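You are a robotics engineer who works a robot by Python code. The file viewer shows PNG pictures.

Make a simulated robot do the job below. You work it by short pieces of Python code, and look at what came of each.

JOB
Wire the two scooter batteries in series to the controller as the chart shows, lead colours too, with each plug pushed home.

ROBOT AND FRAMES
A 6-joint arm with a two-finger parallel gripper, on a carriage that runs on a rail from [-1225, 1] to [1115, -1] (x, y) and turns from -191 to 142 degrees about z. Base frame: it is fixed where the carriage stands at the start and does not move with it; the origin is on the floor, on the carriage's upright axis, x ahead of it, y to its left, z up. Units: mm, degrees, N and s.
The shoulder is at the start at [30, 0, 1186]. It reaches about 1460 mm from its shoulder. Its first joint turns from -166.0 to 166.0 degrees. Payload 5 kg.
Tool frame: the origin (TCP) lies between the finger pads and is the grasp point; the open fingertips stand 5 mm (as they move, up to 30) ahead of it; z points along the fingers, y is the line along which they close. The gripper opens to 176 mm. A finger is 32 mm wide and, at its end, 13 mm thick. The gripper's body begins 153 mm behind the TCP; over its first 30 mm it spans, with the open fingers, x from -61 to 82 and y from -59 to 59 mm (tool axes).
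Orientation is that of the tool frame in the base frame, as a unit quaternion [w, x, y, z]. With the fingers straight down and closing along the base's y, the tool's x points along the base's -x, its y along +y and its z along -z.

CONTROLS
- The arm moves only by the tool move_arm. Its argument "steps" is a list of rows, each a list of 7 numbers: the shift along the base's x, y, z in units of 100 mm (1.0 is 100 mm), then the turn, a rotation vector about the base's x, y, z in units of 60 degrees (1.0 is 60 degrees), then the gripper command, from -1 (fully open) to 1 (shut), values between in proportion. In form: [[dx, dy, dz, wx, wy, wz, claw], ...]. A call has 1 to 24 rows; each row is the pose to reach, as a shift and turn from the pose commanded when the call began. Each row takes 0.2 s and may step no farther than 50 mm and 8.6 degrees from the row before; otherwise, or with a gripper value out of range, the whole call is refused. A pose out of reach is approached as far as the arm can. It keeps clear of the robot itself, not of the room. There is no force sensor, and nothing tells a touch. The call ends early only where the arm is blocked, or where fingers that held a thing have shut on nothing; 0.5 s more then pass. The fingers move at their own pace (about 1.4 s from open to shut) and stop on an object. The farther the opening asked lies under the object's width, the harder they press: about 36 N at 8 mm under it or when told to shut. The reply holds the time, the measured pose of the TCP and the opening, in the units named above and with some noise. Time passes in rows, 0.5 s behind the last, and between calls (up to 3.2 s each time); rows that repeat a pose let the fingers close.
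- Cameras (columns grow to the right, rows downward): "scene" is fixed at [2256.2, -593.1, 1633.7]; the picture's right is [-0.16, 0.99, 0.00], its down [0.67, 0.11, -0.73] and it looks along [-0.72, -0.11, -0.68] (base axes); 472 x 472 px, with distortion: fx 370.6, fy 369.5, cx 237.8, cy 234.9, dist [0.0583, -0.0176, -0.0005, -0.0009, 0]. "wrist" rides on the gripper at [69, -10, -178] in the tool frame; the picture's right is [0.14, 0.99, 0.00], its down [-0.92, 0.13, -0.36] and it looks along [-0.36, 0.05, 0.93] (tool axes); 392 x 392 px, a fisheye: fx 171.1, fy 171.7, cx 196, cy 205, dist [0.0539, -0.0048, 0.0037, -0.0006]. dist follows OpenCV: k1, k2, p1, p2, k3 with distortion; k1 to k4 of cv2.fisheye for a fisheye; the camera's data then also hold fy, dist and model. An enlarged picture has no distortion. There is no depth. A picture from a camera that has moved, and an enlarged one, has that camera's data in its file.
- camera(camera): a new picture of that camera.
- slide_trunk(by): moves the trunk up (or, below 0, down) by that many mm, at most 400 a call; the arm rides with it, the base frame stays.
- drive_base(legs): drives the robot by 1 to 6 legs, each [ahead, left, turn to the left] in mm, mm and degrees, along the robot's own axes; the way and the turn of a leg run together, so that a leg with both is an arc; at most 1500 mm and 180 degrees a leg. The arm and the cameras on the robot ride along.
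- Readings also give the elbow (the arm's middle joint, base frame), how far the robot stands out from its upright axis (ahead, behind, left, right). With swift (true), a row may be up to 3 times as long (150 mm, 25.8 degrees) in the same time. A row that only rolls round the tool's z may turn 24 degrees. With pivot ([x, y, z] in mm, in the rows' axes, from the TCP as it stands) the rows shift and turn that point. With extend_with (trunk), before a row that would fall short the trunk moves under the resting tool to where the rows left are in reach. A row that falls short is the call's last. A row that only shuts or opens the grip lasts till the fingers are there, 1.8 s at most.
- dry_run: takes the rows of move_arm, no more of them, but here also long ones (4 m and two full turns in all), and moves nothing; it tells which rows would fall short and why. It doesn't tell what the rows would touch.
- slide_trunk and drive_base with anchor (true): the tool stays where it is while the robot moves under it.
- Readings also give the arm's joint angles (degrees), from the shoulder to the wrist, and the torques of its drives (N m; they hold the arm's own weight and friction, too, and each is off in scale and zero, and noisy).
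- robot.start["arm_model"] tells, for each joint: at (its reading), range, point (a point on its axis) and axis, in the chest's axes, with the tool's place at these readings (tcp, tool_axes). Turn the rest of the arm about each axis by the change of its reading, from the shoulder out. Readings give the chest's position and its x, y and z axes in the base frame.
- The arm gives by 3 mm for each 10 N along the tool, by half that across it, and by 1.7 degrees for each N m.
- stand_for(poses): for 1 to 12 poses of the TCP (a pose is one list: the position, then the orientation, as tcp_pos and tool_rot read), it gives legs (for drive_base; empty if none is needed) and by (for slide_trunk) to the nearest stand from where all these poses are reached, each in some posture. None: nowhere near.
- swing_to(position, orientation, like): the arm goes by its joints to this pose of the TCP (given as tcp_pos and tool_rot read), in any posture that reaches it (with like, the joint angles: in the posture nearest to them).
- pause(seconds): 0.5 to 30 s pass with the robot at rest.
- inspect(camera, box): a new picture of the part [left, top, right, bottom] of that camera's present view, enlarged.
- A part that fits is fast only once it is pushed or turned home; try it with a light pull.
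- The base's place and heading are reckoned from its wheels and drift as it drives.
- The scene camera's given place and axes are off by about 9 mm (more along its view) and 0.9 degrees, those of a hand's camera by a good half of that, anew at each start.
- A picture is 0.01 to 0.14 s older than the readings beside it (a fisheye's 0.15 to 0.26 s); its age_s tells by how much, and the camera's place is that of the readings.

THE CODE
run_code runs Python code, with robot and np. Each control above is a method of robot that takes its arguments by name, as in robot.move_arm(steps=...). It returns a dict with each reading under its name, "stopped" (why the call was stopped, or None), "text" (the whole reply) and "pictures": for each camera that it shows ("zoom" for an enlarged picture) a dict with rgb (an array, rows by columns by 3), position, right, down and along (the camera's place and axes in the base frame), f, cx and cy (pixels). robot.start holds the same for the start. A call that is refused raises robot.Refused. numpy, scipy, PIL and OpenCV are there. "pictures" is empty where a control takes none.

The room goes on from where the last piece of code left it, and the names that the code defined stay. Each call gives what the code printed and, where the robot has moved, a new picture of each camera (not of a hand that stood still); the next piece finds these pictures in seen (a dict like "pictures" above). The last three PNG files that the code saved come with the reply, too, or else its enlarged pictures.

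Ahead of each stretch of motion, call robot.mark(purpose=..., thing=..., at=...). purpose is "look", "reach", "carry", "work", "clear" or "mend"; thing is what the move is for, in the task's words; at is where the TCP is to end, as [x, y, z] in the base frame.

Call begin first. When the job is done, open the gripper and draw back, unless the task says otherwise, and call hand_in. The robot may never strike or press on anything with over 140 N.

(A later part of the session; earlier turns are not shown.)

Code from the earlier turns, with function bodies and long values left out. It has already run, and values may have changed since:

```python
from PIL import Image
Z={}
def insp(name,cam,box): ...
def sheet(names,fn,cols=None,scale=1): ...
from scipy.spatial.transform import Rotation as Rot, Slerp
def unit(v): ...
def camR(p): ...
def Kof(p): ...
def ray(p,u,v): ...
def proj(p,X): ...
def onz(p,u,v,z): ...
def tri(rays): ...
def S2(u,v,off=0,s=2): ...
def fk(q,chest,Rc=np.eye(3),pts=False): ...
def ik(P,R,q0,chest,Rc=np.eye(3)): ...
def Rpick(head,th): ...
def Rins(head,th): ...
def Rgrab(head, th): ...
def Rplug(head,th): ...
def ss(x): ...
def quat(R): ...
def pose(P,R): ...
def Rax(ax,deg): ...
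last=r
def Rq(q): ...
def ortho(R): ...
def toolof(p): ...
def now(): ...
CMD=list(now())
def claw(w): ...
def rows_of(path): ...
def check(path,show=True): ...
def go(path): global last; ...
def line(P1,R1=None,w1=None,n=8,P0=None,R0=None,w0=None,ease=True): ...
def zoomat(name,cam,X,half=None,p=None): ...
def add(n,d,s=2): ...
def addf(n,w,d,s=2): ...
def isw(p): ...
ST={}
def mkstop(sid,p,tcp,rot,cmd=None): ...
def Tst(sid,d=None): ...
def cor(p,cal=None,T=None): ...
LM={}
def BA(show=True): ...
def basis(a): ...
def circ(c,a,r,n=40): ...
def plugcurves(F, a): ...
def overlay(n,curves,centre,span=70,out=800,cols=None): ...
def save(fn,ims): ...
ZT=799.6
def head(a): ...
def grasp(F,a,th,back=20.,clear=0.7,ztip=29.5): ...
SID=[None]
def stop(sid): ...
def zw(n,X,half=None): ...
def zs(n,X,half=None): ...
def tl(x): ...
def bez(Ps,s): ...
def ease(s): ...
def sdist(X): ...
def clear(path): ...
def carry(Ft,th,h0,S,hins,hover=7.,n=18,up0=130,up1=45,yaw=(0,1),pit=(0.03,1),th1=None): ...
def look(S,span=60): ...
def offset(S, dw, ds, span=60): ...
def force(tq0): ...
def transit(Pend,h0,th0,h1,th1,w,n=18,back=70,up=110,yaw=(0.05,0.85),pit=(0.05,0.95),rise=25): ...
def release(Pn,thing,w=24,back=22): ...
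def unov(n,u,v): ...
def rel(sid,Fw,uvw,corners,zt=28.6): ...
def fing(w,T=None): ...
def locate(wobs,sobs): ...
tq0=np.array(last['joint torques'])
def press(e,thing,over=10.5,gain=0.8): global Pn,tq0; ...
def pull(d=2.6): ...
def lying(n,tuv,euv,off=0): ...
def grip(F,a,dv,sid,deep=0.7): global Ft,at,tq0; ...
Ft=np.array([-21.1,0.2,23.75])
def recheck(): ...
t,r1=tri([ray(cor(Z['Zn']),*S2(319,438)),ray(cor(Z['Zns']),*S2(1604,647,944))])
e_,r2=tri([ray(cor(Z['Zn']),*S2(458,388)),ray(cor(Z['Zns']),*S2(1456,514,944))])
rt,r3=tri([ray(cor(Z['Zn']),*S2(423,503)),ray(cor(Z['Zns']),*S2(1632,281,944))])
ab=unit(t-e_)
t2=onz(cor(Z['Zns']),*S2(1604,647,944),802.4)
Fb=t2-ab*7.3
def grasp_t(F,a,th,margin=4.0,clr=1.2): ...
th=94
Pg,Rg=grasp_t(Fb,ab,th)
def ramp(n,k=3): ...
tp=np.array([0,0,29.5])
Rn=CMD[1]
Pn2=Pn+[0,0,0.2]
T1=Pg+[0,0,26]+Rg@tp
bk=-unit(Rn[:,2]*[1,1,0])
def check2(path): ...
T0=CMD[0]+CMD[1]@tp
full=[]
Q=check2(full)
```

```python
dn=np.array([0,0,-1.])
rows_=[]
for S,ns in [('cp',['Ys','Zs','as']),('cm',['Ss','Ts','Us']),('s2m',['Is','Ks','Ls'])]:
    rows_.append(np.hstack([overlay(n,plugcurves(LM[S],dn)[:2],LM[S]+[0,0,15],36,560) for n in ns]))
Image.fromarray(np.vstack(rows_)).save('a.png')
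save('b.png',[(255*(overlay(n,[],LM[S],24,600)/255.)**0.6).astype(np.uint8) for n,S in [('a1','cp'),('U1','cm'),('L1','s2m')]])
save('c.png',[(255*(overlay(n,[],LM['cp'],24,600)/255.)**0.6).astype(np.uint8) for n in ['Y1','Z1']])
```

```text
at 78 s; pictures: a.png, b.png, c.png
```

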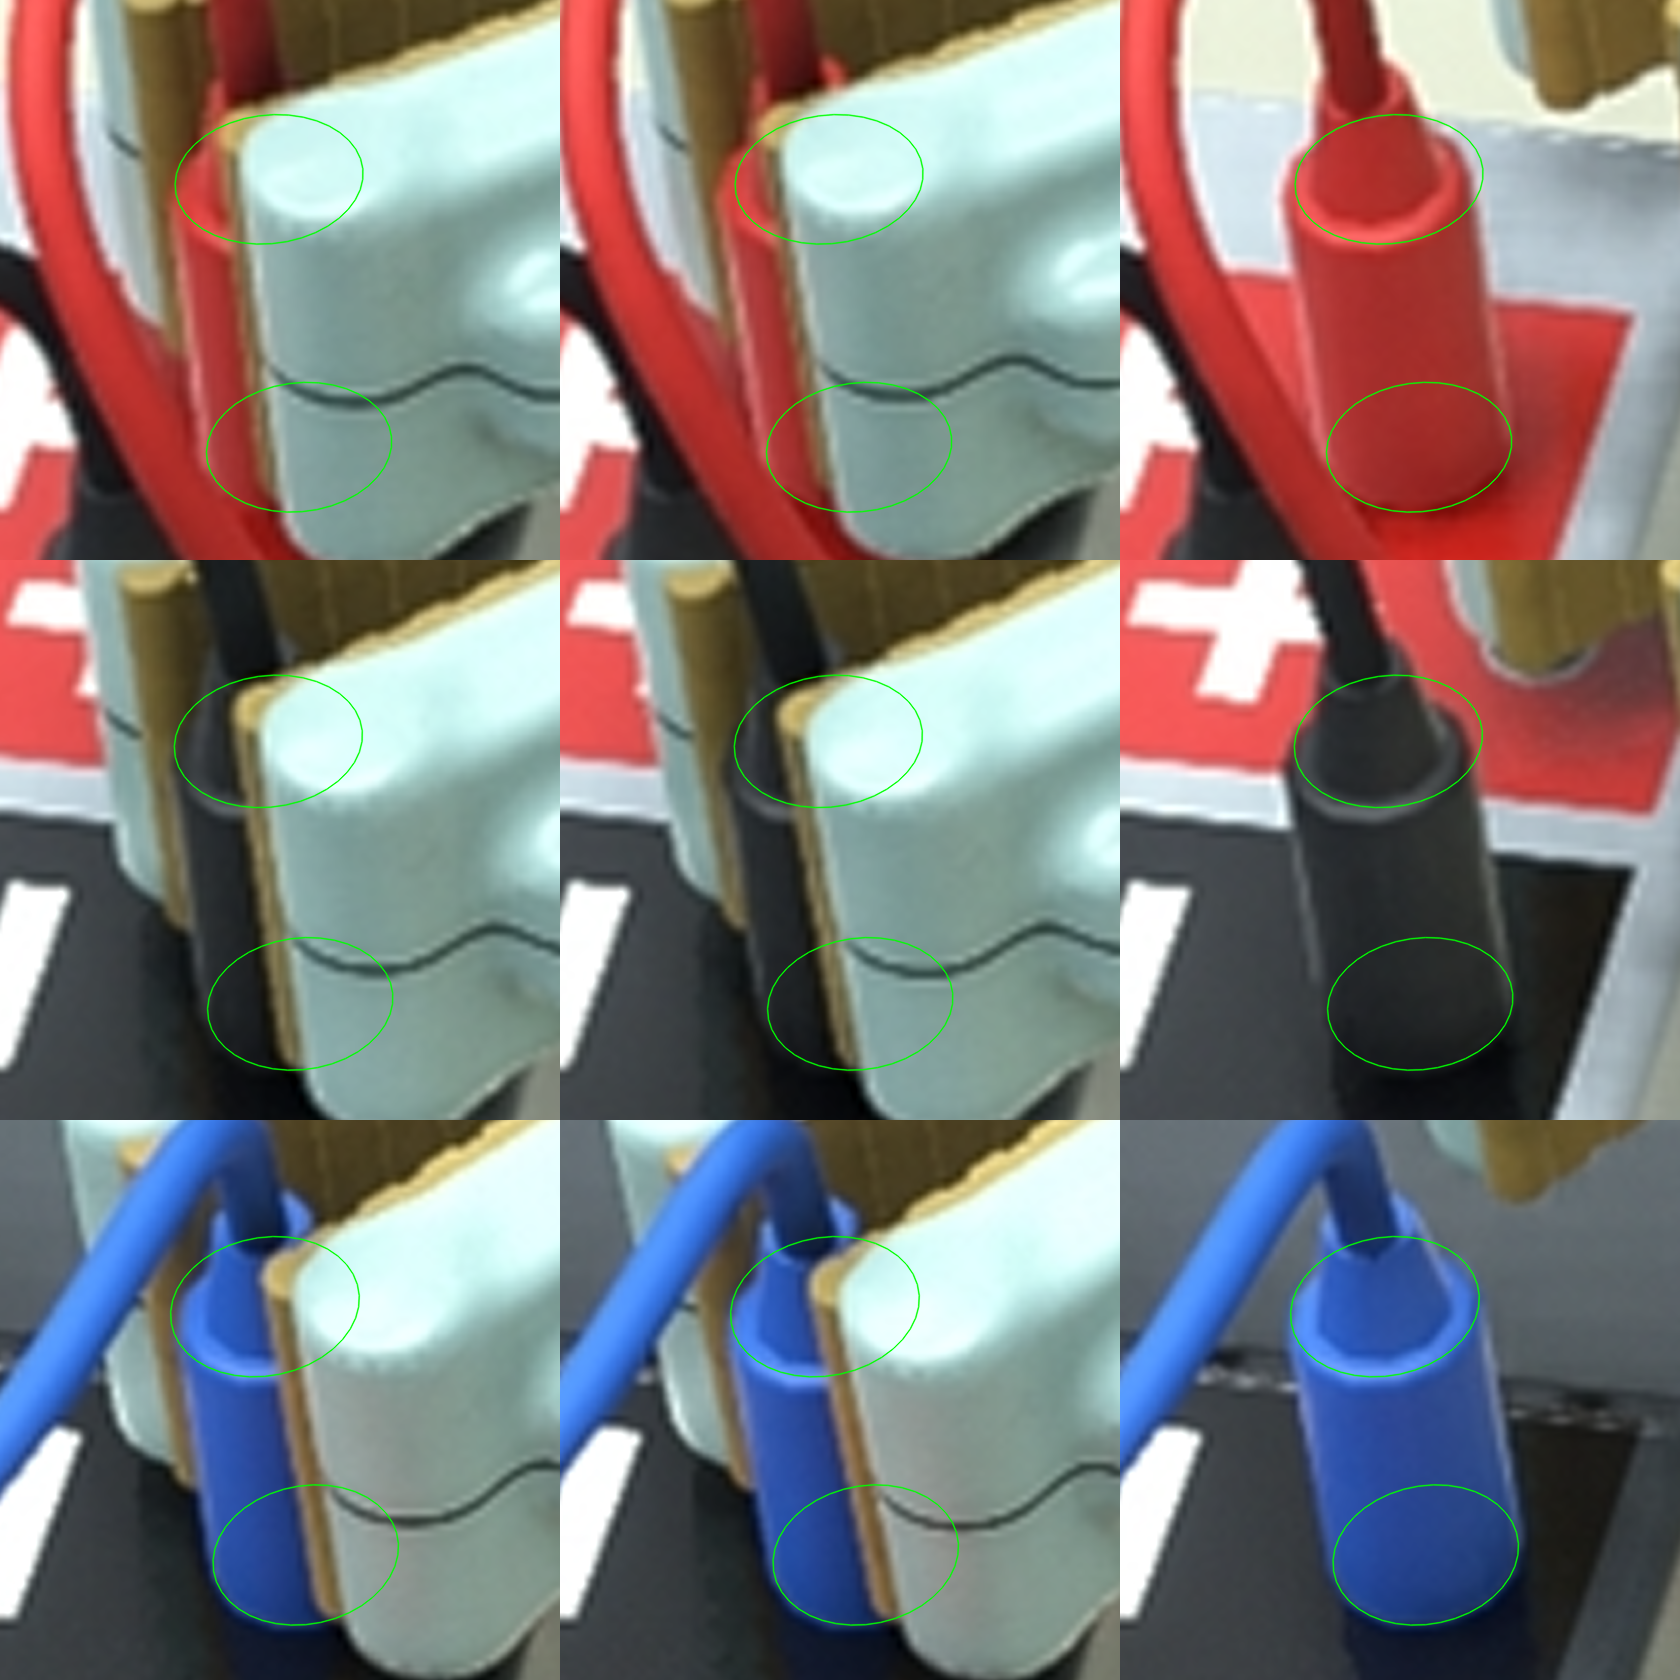

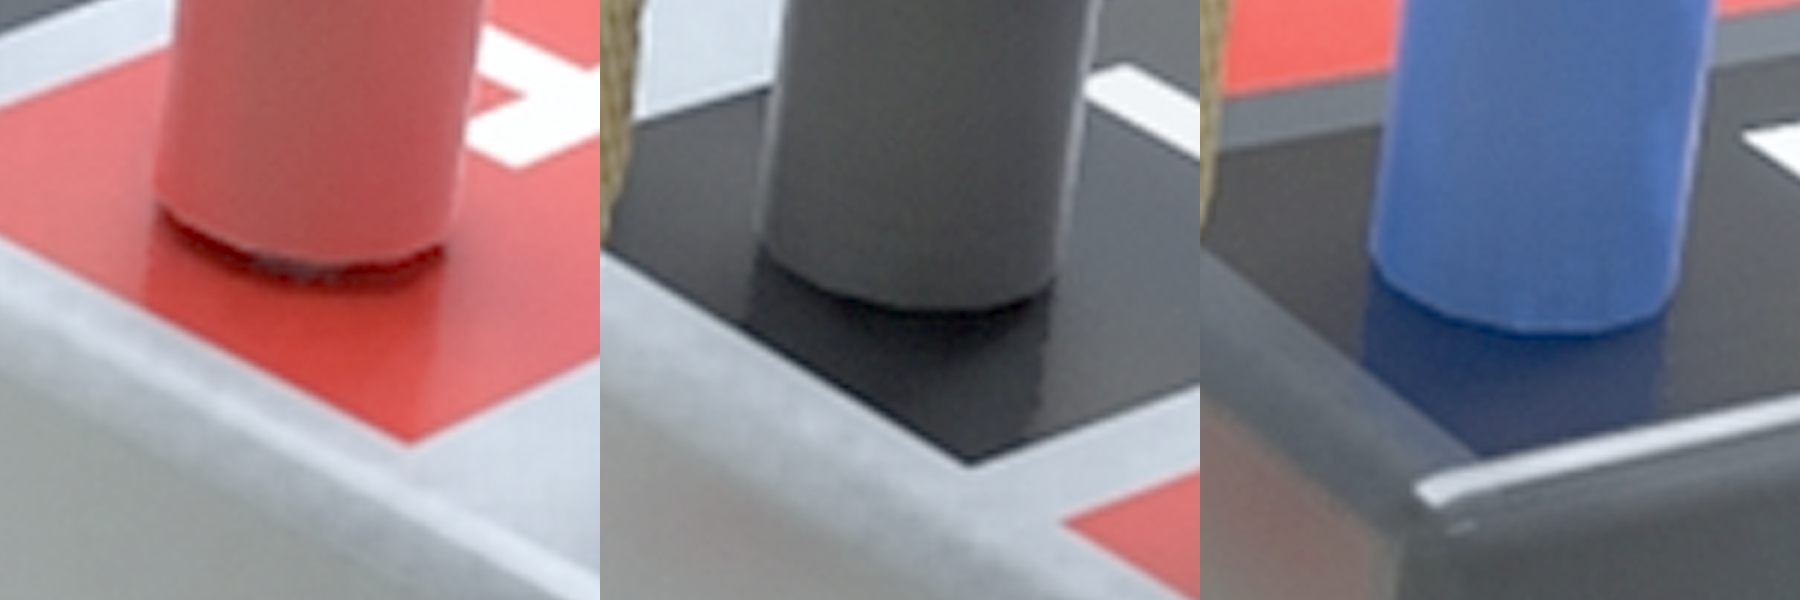

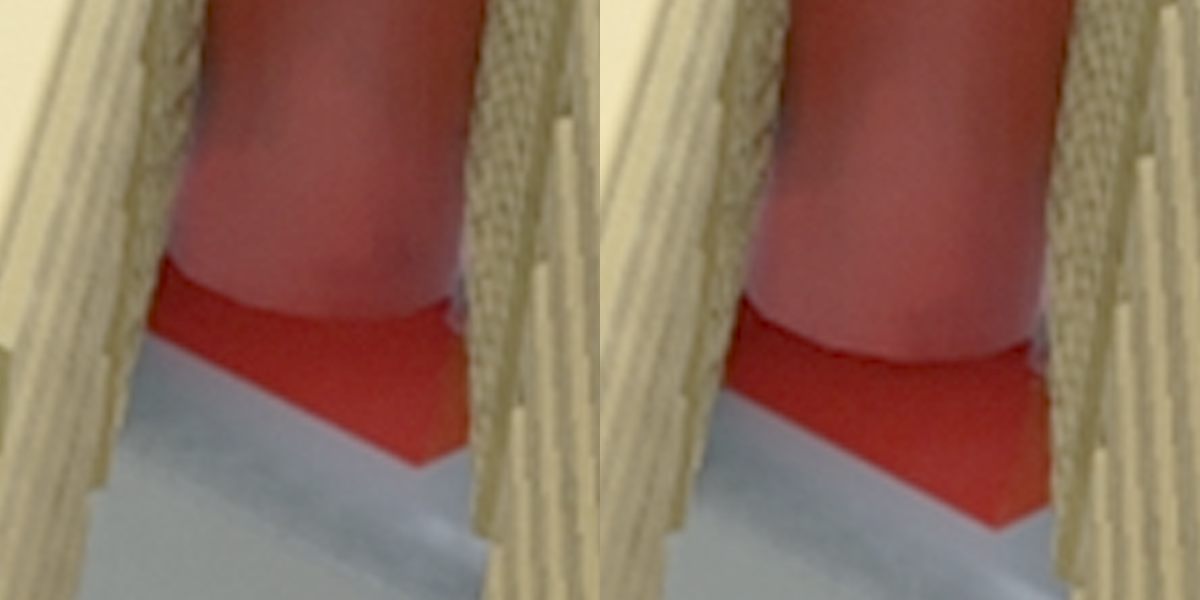

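```python
zw('2',LM['cp']+[0,0,8],half=20);zs('t',LM['cp']+[15,0,15],half=20)
def gam(im,g=0.6): return (255*(im/255.)**g).astype(np.uint8)
sheet(['a2','at'],'a.png',2,2)
save('b.png',[gam(overlay(n,[],LM['cp'],24,600),0.8) for n in ['Z1','a1','a2']])
```

```text
at 78 s; pictures: a.png, b.png
```

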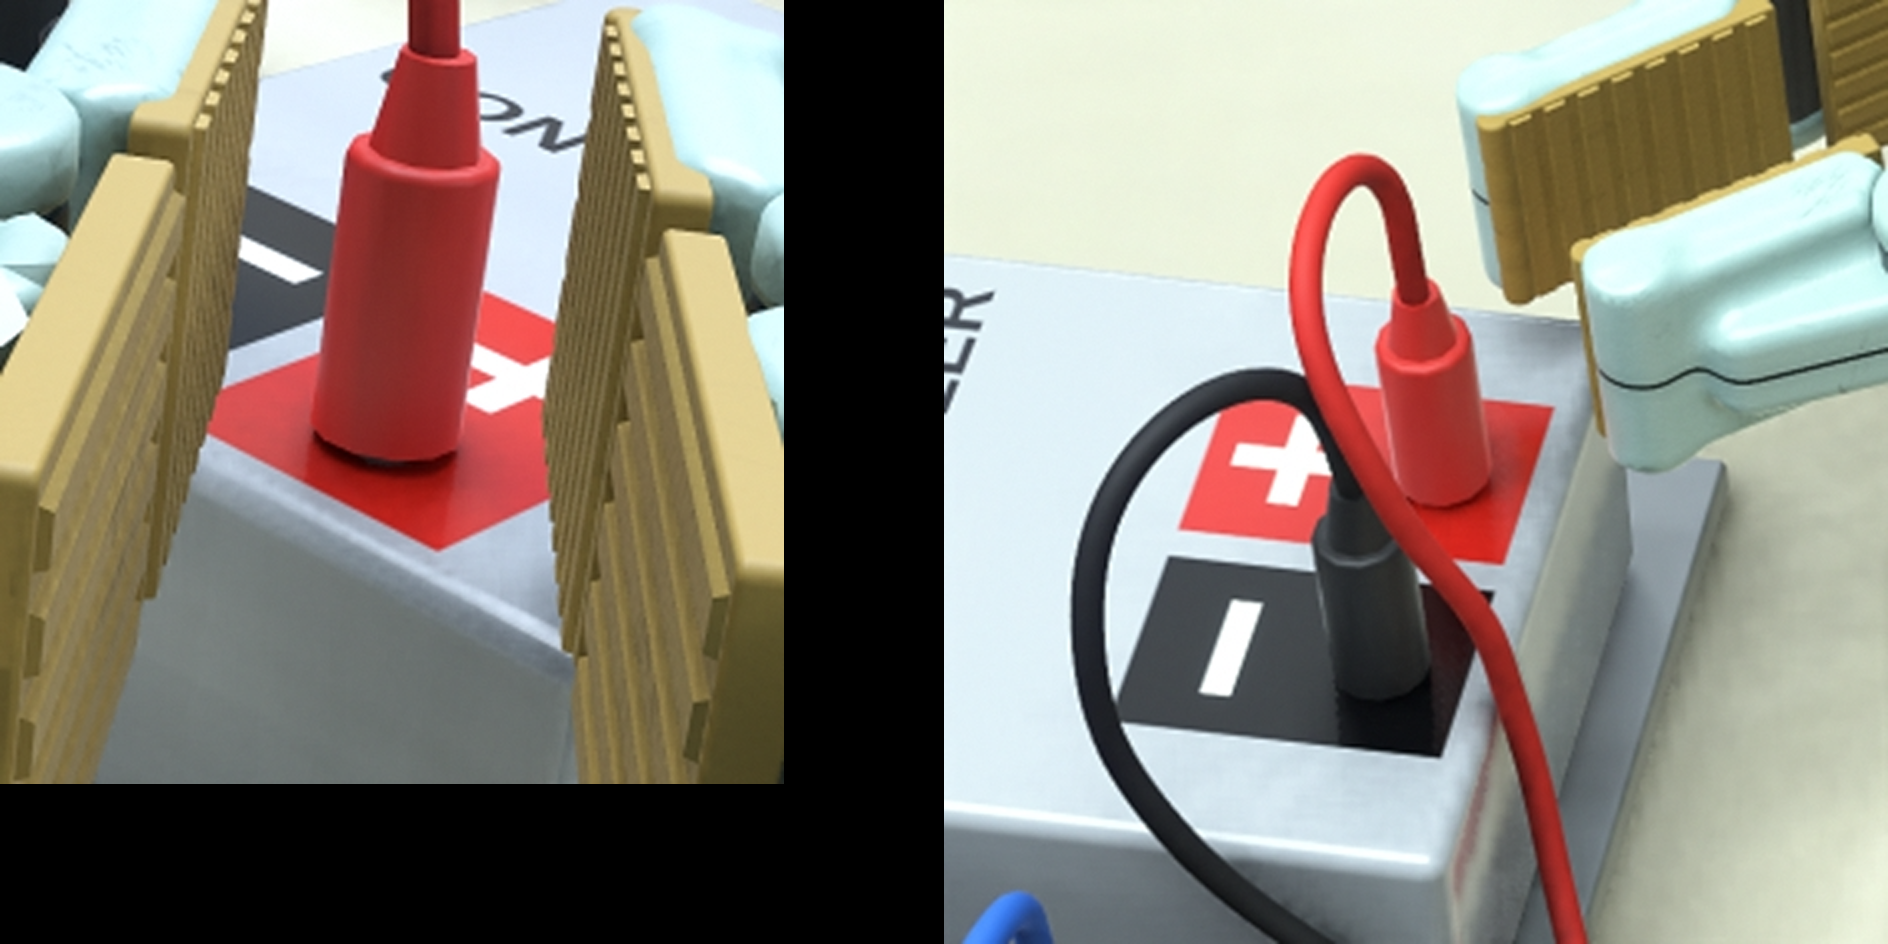

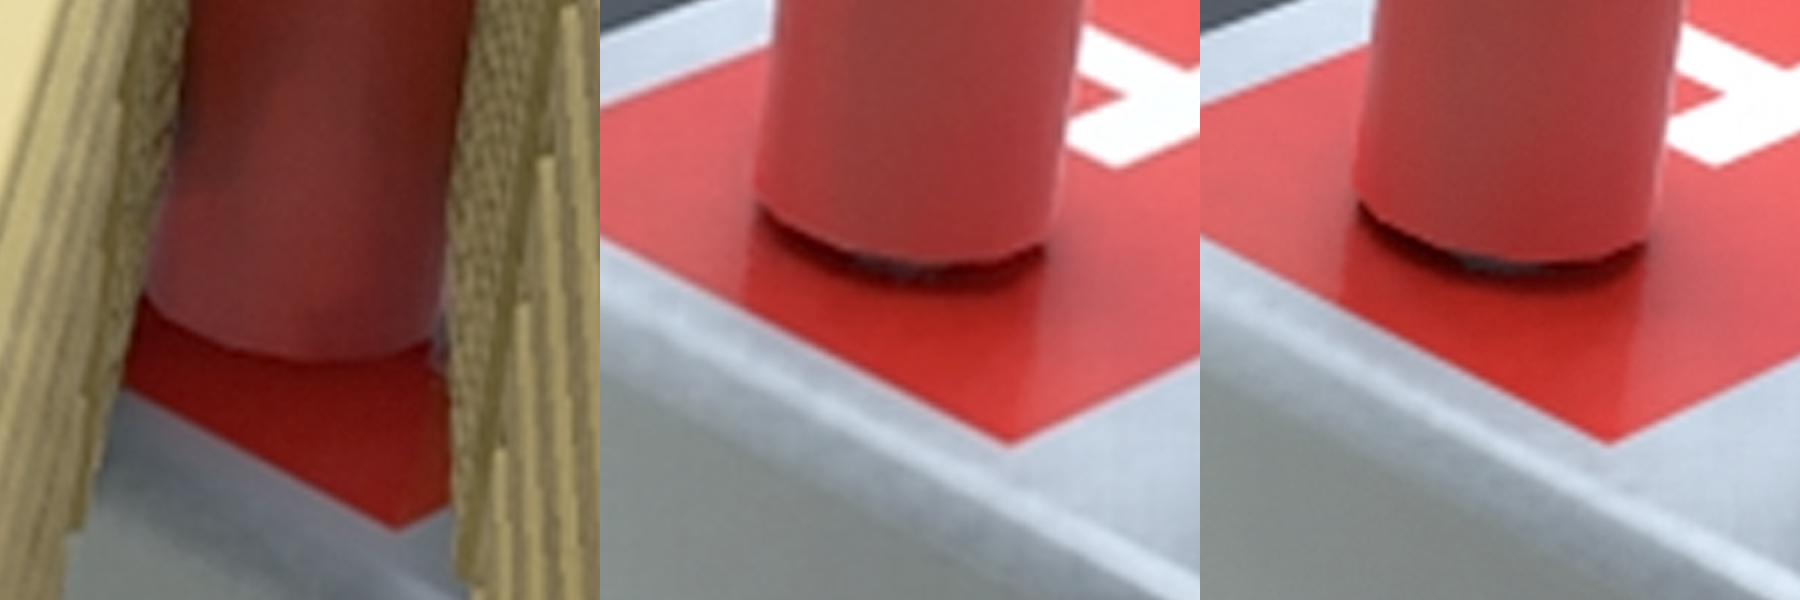

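```python
def rows_of(path):
    out=[];prev=np.zeros(3)
    for P,R,w in path:
        rv=Rot.from_matrix(R@CMD[1].T).as_rotvec(degrees=True);n=np.linalg.norm(rv)
        if n>1e-6:
            alt=rv*(1-360/n)
            if np.linalg.norm(alt-prev)<np.linalg.norm(rv-prev): rv=alt
        prev=rv;out.append([float(x) for x in np.r_[(P-CMD[0])/100,rv/60,claw(w)]])
    return out
R=CMD[1];Pb=CMD[0].copy()
robot.mark(purpose='mend',thing='push red plug home in controller plus',at=Pn.tolist())
go([((Pb+Pn)/2,R,24),(Pn+0.1*(Pb-Pn),R,24),(Pn,R,24),(Pn,R,0)]+[(Pn-[0,0,d],R,0) for d in (4,8,11.5)]);stop('b');f=force(tq0)
zw('1',LM['cp']+[0,0,8],half=24);zs('s',LM['cp'],half=24)
save('b.png',[gam(overlay('b1',[],LM['cp'],24,600),0.6),overlay('bs',plugcurves(LM['cp'],dn)[:2],LM['cp']+[0,0,15],36*600/560,600)])
```

```text
t 79.9 P [1469.42 -813.12  870.6 ] err [-0.53 -0.5   8.55] rot err [-1.63 -1.01  0.11] w 12.0 q [133.3, 72.0, 0.0, 118.4, 154.9, 98.6, -4.5] tq [5.08, -48.21, 5.08, -3.15, 1.7, -4.55, -0.6] chest z 1186.7
force on plug [ 7.05 -6.59 19.65]
at 80 s; pictures: scene, wrist, b.png
```

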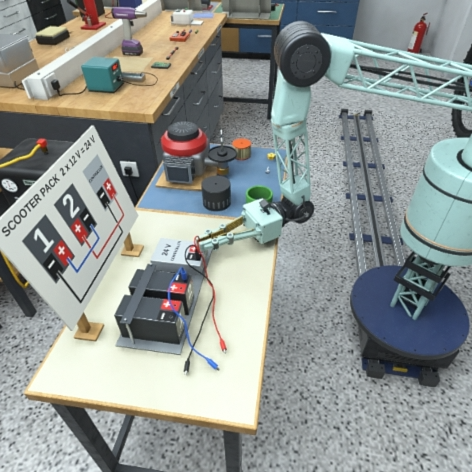

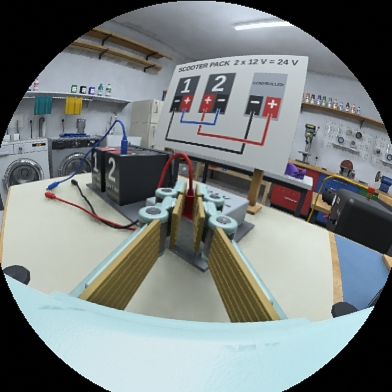

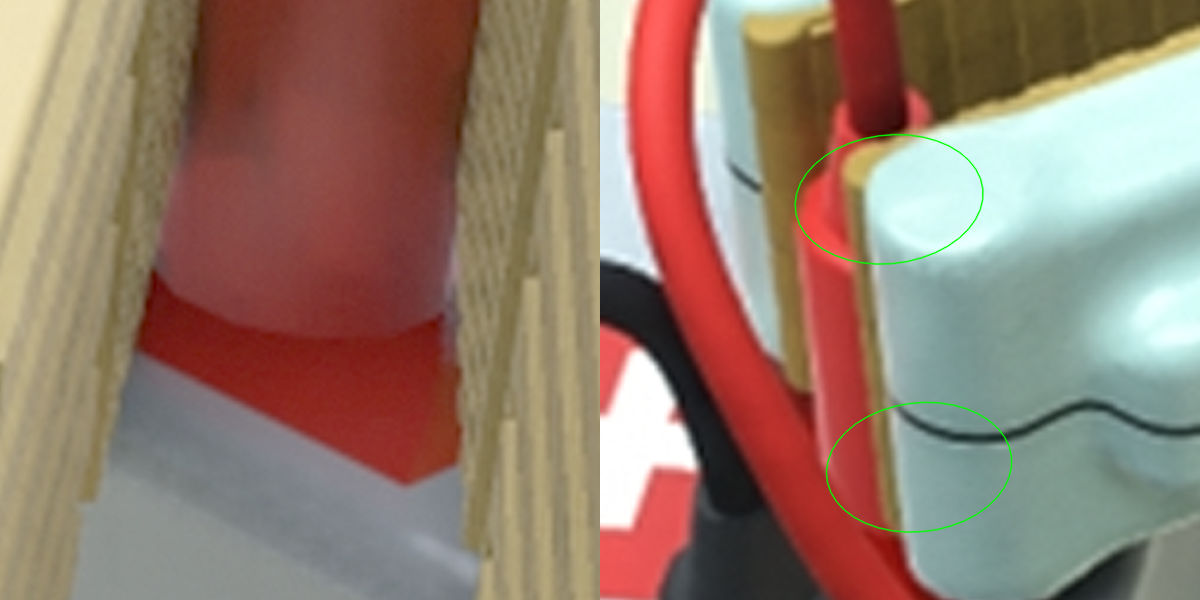

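```python
go([(Pn+[0,0,z],R,0) for z in (-5,-1,0.7)]);stop('c');f=force(tq0)
def gapview(S):
    s=SID[0];zw('1',S+[0,0,8],half=24);zs('s',S,half=24)
    return np.hstack([gam(overlay(s+'1',[],S,24,600),0.6),overlay(s+'s',plugcurves(S,dn)[:2],S+[0,0,15],36*600/560,600)])
save('b.png',[gapview(LM['cp'])])
```

```text
t 81.5 P [1470.15 -812.62  873.33] err [ 0.21  0.   -0.92] rot err [0.03 0.24 0.09] w 12.0 q [133.2, 70.6, 0.0, 119.3, 155.2, 96.3, -4.3] tq [3.47, -77.49, 5.85, -14.41, 0.3, 4.73, -0.54] chest z 1186.5
force on plug [-0.23 -0.06 -6.23]
at 82 s; pictures: scene, wrist, b.png
```

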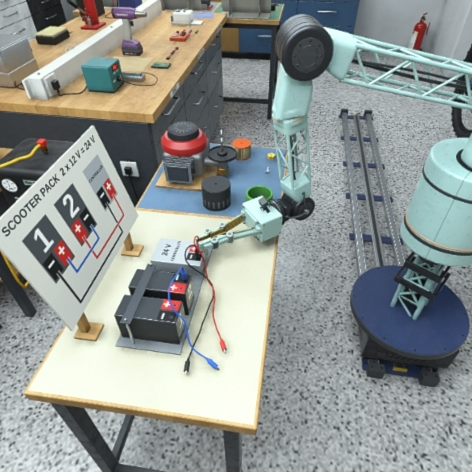

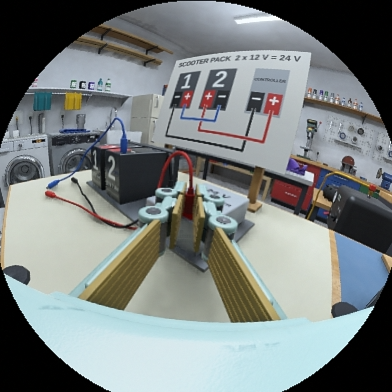

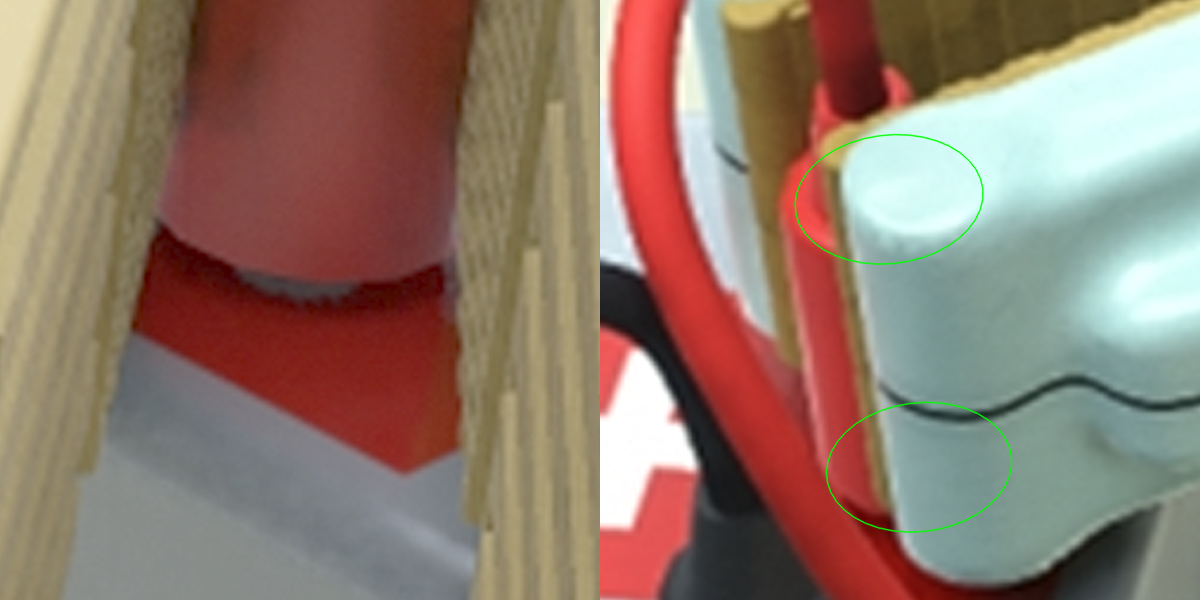

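```python
robot.mark(purpose='mend',thing='push red plug home in controller plus',at=Pn.tolist())
go([(Pn+[0,0,z],R,0) for z in (5,10,14)]);stop('d');f=force(tq0);look(LM['cp'])
```

```text
t 83.4 P [1470.47 -813.06  888.78] err [ 0.53 -0.44  1.23] rot err [-0.22 -0.01  0.08] w 12.0 q [133.2, 69.5, 0.0, 120.0, 155.2, 96.3, -4.1] tq [4.39, -70.28, 5.03, -12.07, 0.76, 2.49, -0.49] chest z 1186.6
force on plug [ 1.64 -1.17  0.04]
at 83 s; pictures: scene, wrist, a.png, b.png
```

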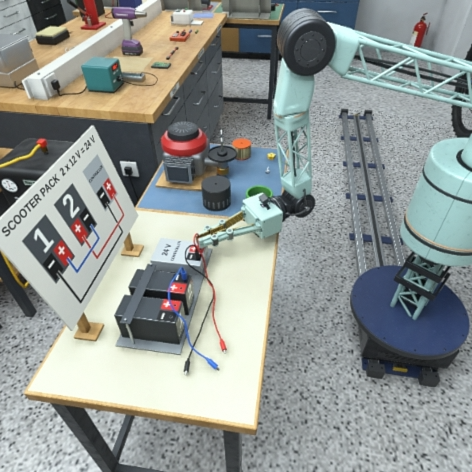

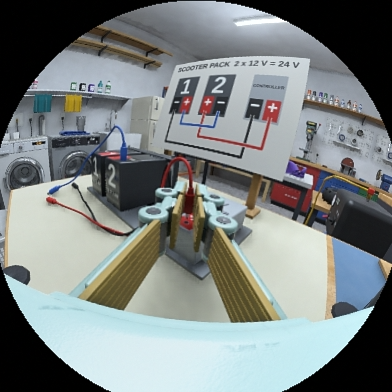

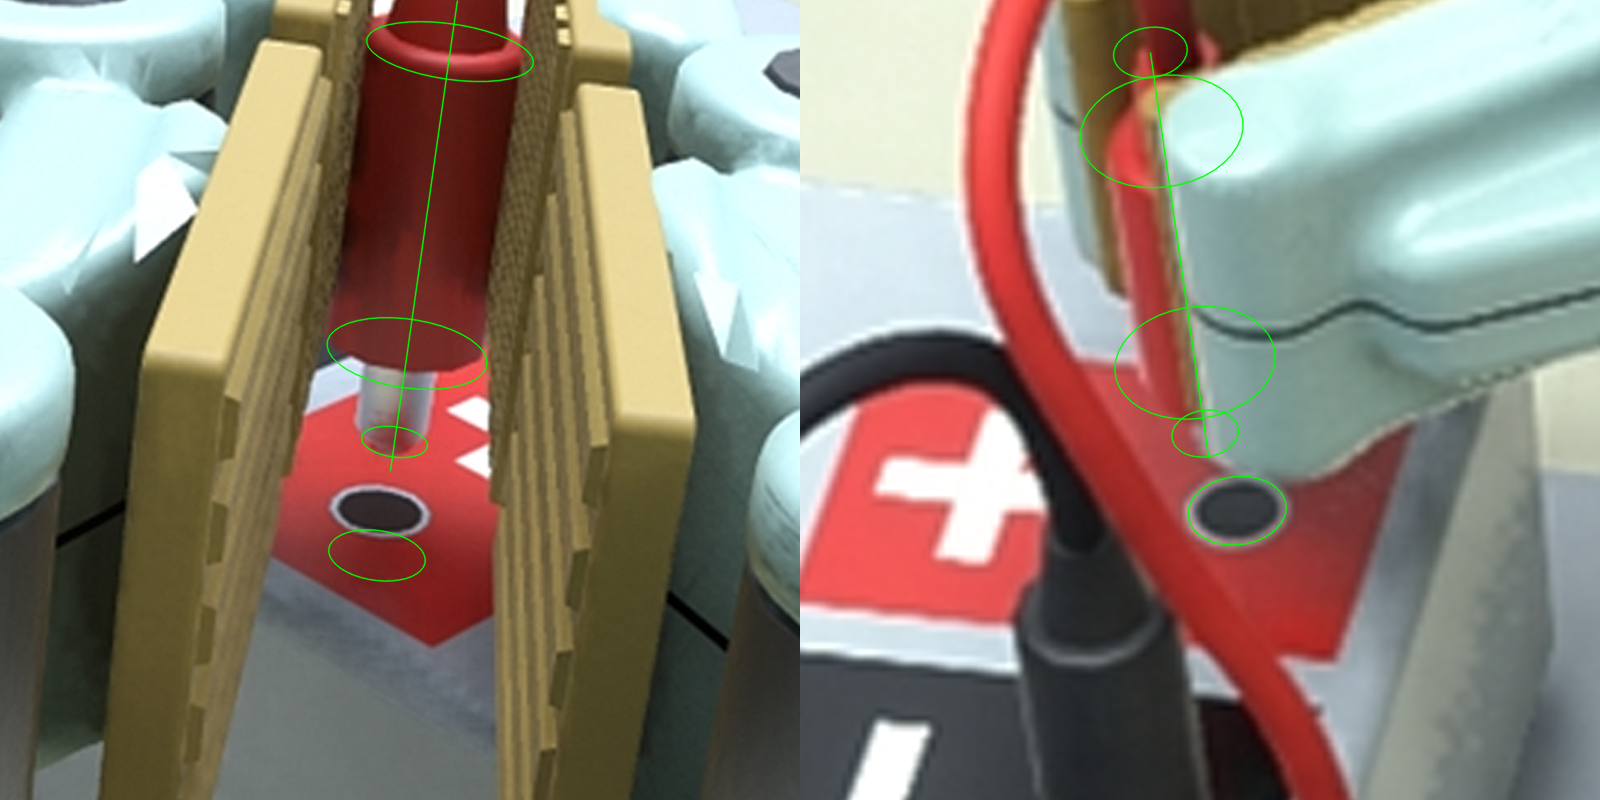

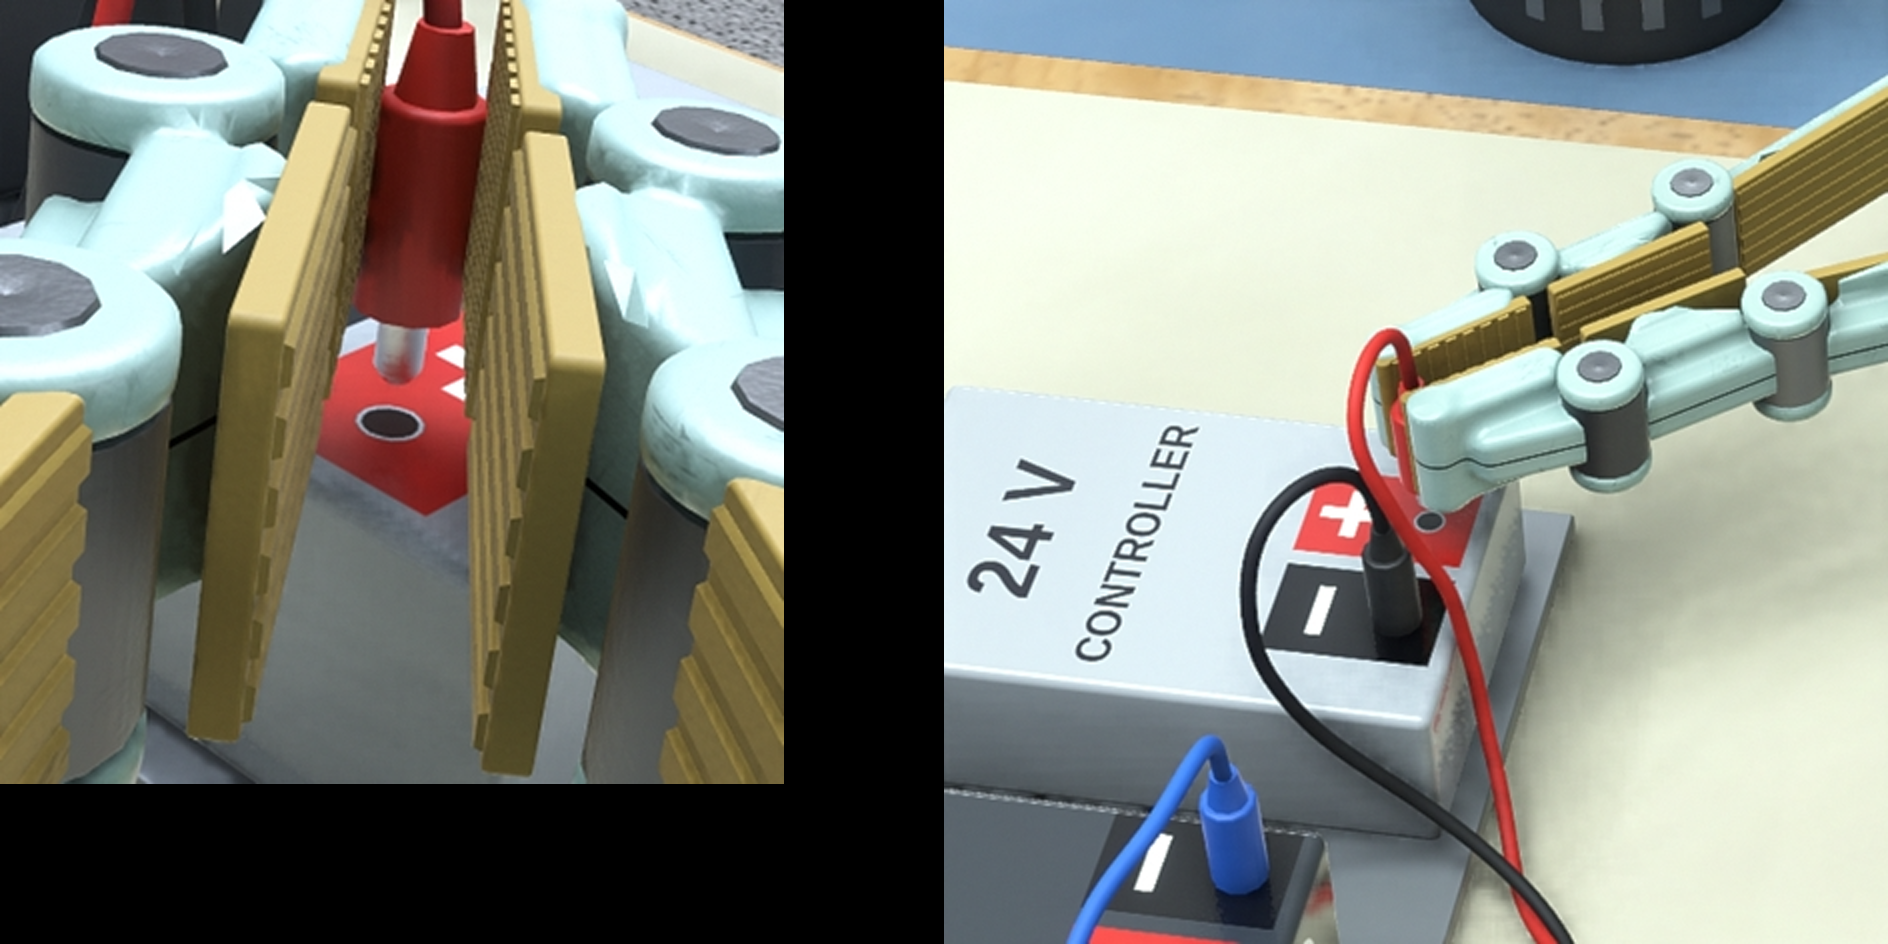

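```python
e,dl=offset(LM['cp'],(-3,29),(25,3))
tq0=(tq0+np.array(last['joint torques']))/2
go([(Pn+[0,0,z],R,0) for z in (11,7,3,-1,-5,-9,-12.5)]);stop('e');f=force(tq0)
neut=-12.5+f[2]/1.81;print('neutral',neut)
save('b.png',[gapview(LM['cp'])])
```

```text
shift [-1.29  1.52 -1.38] res px [ 0.29 -0.34  0.15  0.3 ] tip - socket [-0.3   0.08  5.03] tool vs cmd [-1.8   1.51 -1.23] axis [ -0.94   0.97 -57.28]
t 85.0 P [1469.18 -810.99  869.84] err [-0.77  1.63  8.79] rot err [-1.65 -0.95  0.08] w 12.0 q [133.2, 72.0, 0.0, 118.4, 155.0, 98.7, -4.6] tq [4.07, -46.05, 5.43, -1.11, 1.28, -4.74, -0.49] chest z 1185.3
force on plug [ 7.5  -9.77 19.86]
neutral -1.5279253776259871
at 85 s; pictures: scene, wrist, b.png
```

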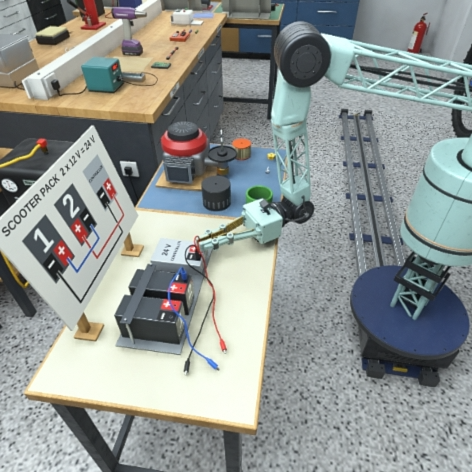

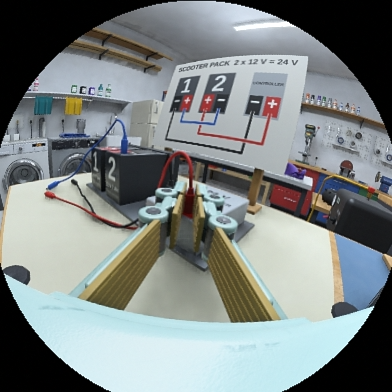

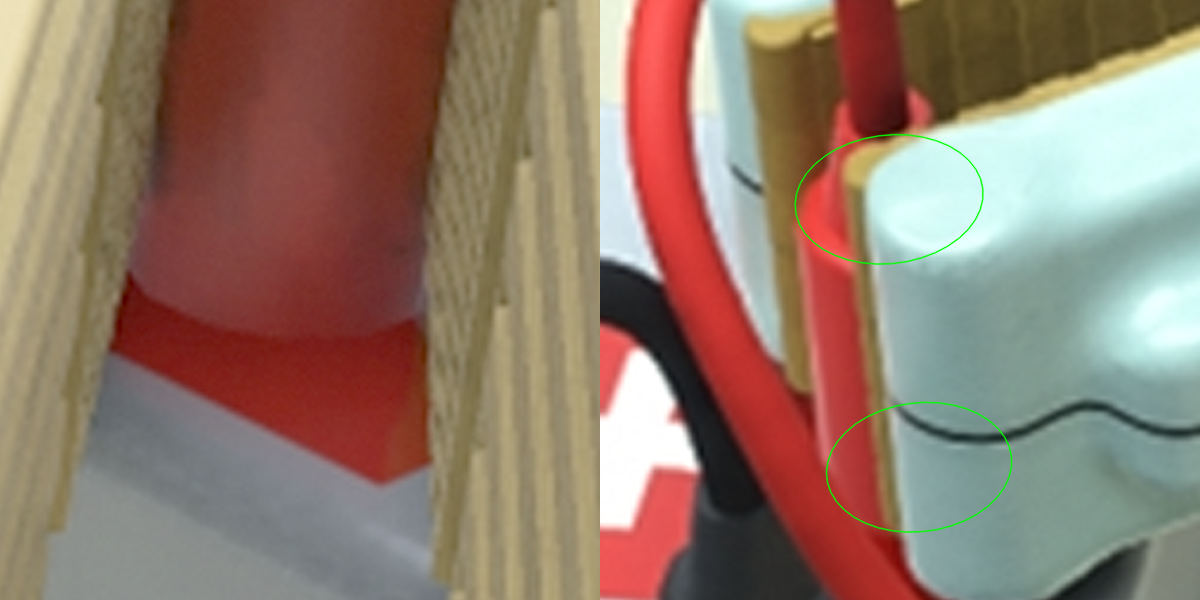

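```python
go([(Pn+[0,0,z],R,0) for z in (-5,0.4,0.9,-1.3)]);stop('f');f=force(tq0)
save('b.png',[gapview(LM['cp'])])
```

```text
t 86.1 P [1469.48 -812.84  870.38] err [-0.47 -0.22 -1.87] rot err [-0.32  0.02 -0.06] w 12.0 q [133.2, 70.9, 0.0, 119.1, 155.3, 96.8, -4.4] tq [4.52, -71.68, 4.21, -12.4, 0.37, 2.64, -0.55] chest z 1185.3
force on plug [-0.26 -0.7  -0.52]
at 86 s; pictures: scene, wrist, b.png
```

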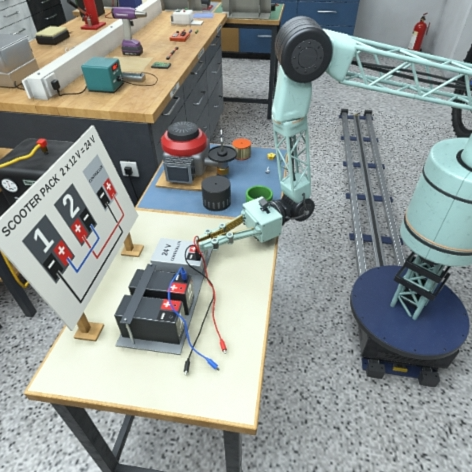

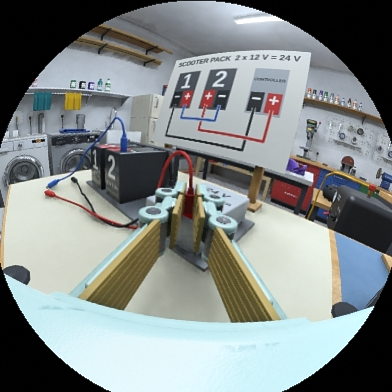

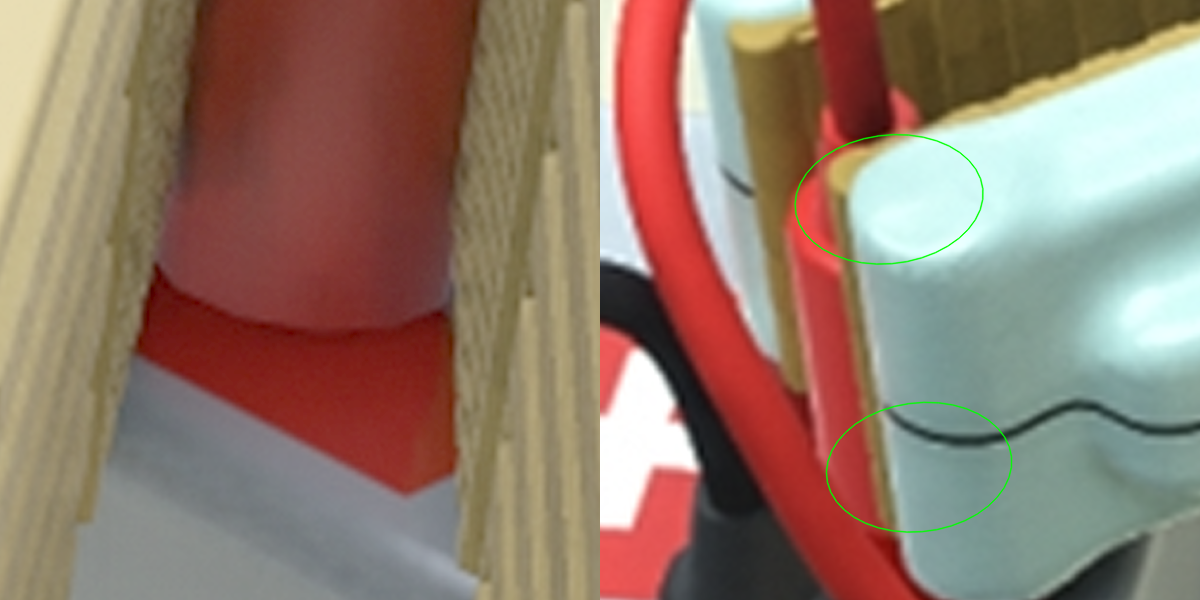

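```python
release(Pn-[0,0,2.3],'red lead plug in controller plus');stop('g')
save('b.png',[gapview(LM['cp'])])
zs('ns',[1800,-750,810]);zw('n',[1800,-740,810]);sheet(['gn','gns'],'a.png',2,2)
T0=CMD[0]+CMD[1]@tp;full=[]
for s in ramp(24,3.5):
    so=np.clip((s-0.04)/0.945,0,1);h=128+(head(ab)+360-128)*so;tt=th+(177.5-th)*(1-np.clip(s/0.6,0,1))**1.3
    R=Rgrab(h,tt);T=bez([T0,T0+bk*100+[0,0,65],[1560,-715,955],T1+[-30,20,90],T1+[0,0,45],T1],s);full.append((T-R@tp,R,24))
Q=check2(full);clear(full);print(robot.dry_run(steps=rows_of(full))['text']);rr=np.array(rows_of(full));print(np.linalg.norm(np.diff(rr[:,3:6],axis=0),axis=1)*60)
```

```text
t 87.6 P [1455.1  -794.6   875.95] err [-1.3   0.68 -1.3 ] rot err [ 0.4   0.27 -0.07] w 23.7 q [134.0, 70.4, 0.0, 122.0, 154.4, 98.3, -5.3] tq [4.95, -69.38, 5.25, -11.74, 0.65, 2.47, -0.55] chest z 1185.4
step 33.396800541861325 16.710623553059456
clear fingers [15. 24. 36. 48. 59. 69. 77. 84. 78. 67. 71. 75. 70. 65. 62. 60. 57. 56. 50. 54. 45. 36. 30. 27.] body 26.0 wrist 52.0
every row is in reach
[ 4.76 14.42 16.72 16.62 16.54 16.49 16.49 16.57 16.75 17.07 17.51 18.07 18.63 18.96 19.86 21.02 22.54 24.5  27.01 30.18 28.93 19.72  0.  ]
at 88 s; pictures: scene, wrist, b.png, a.png
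```

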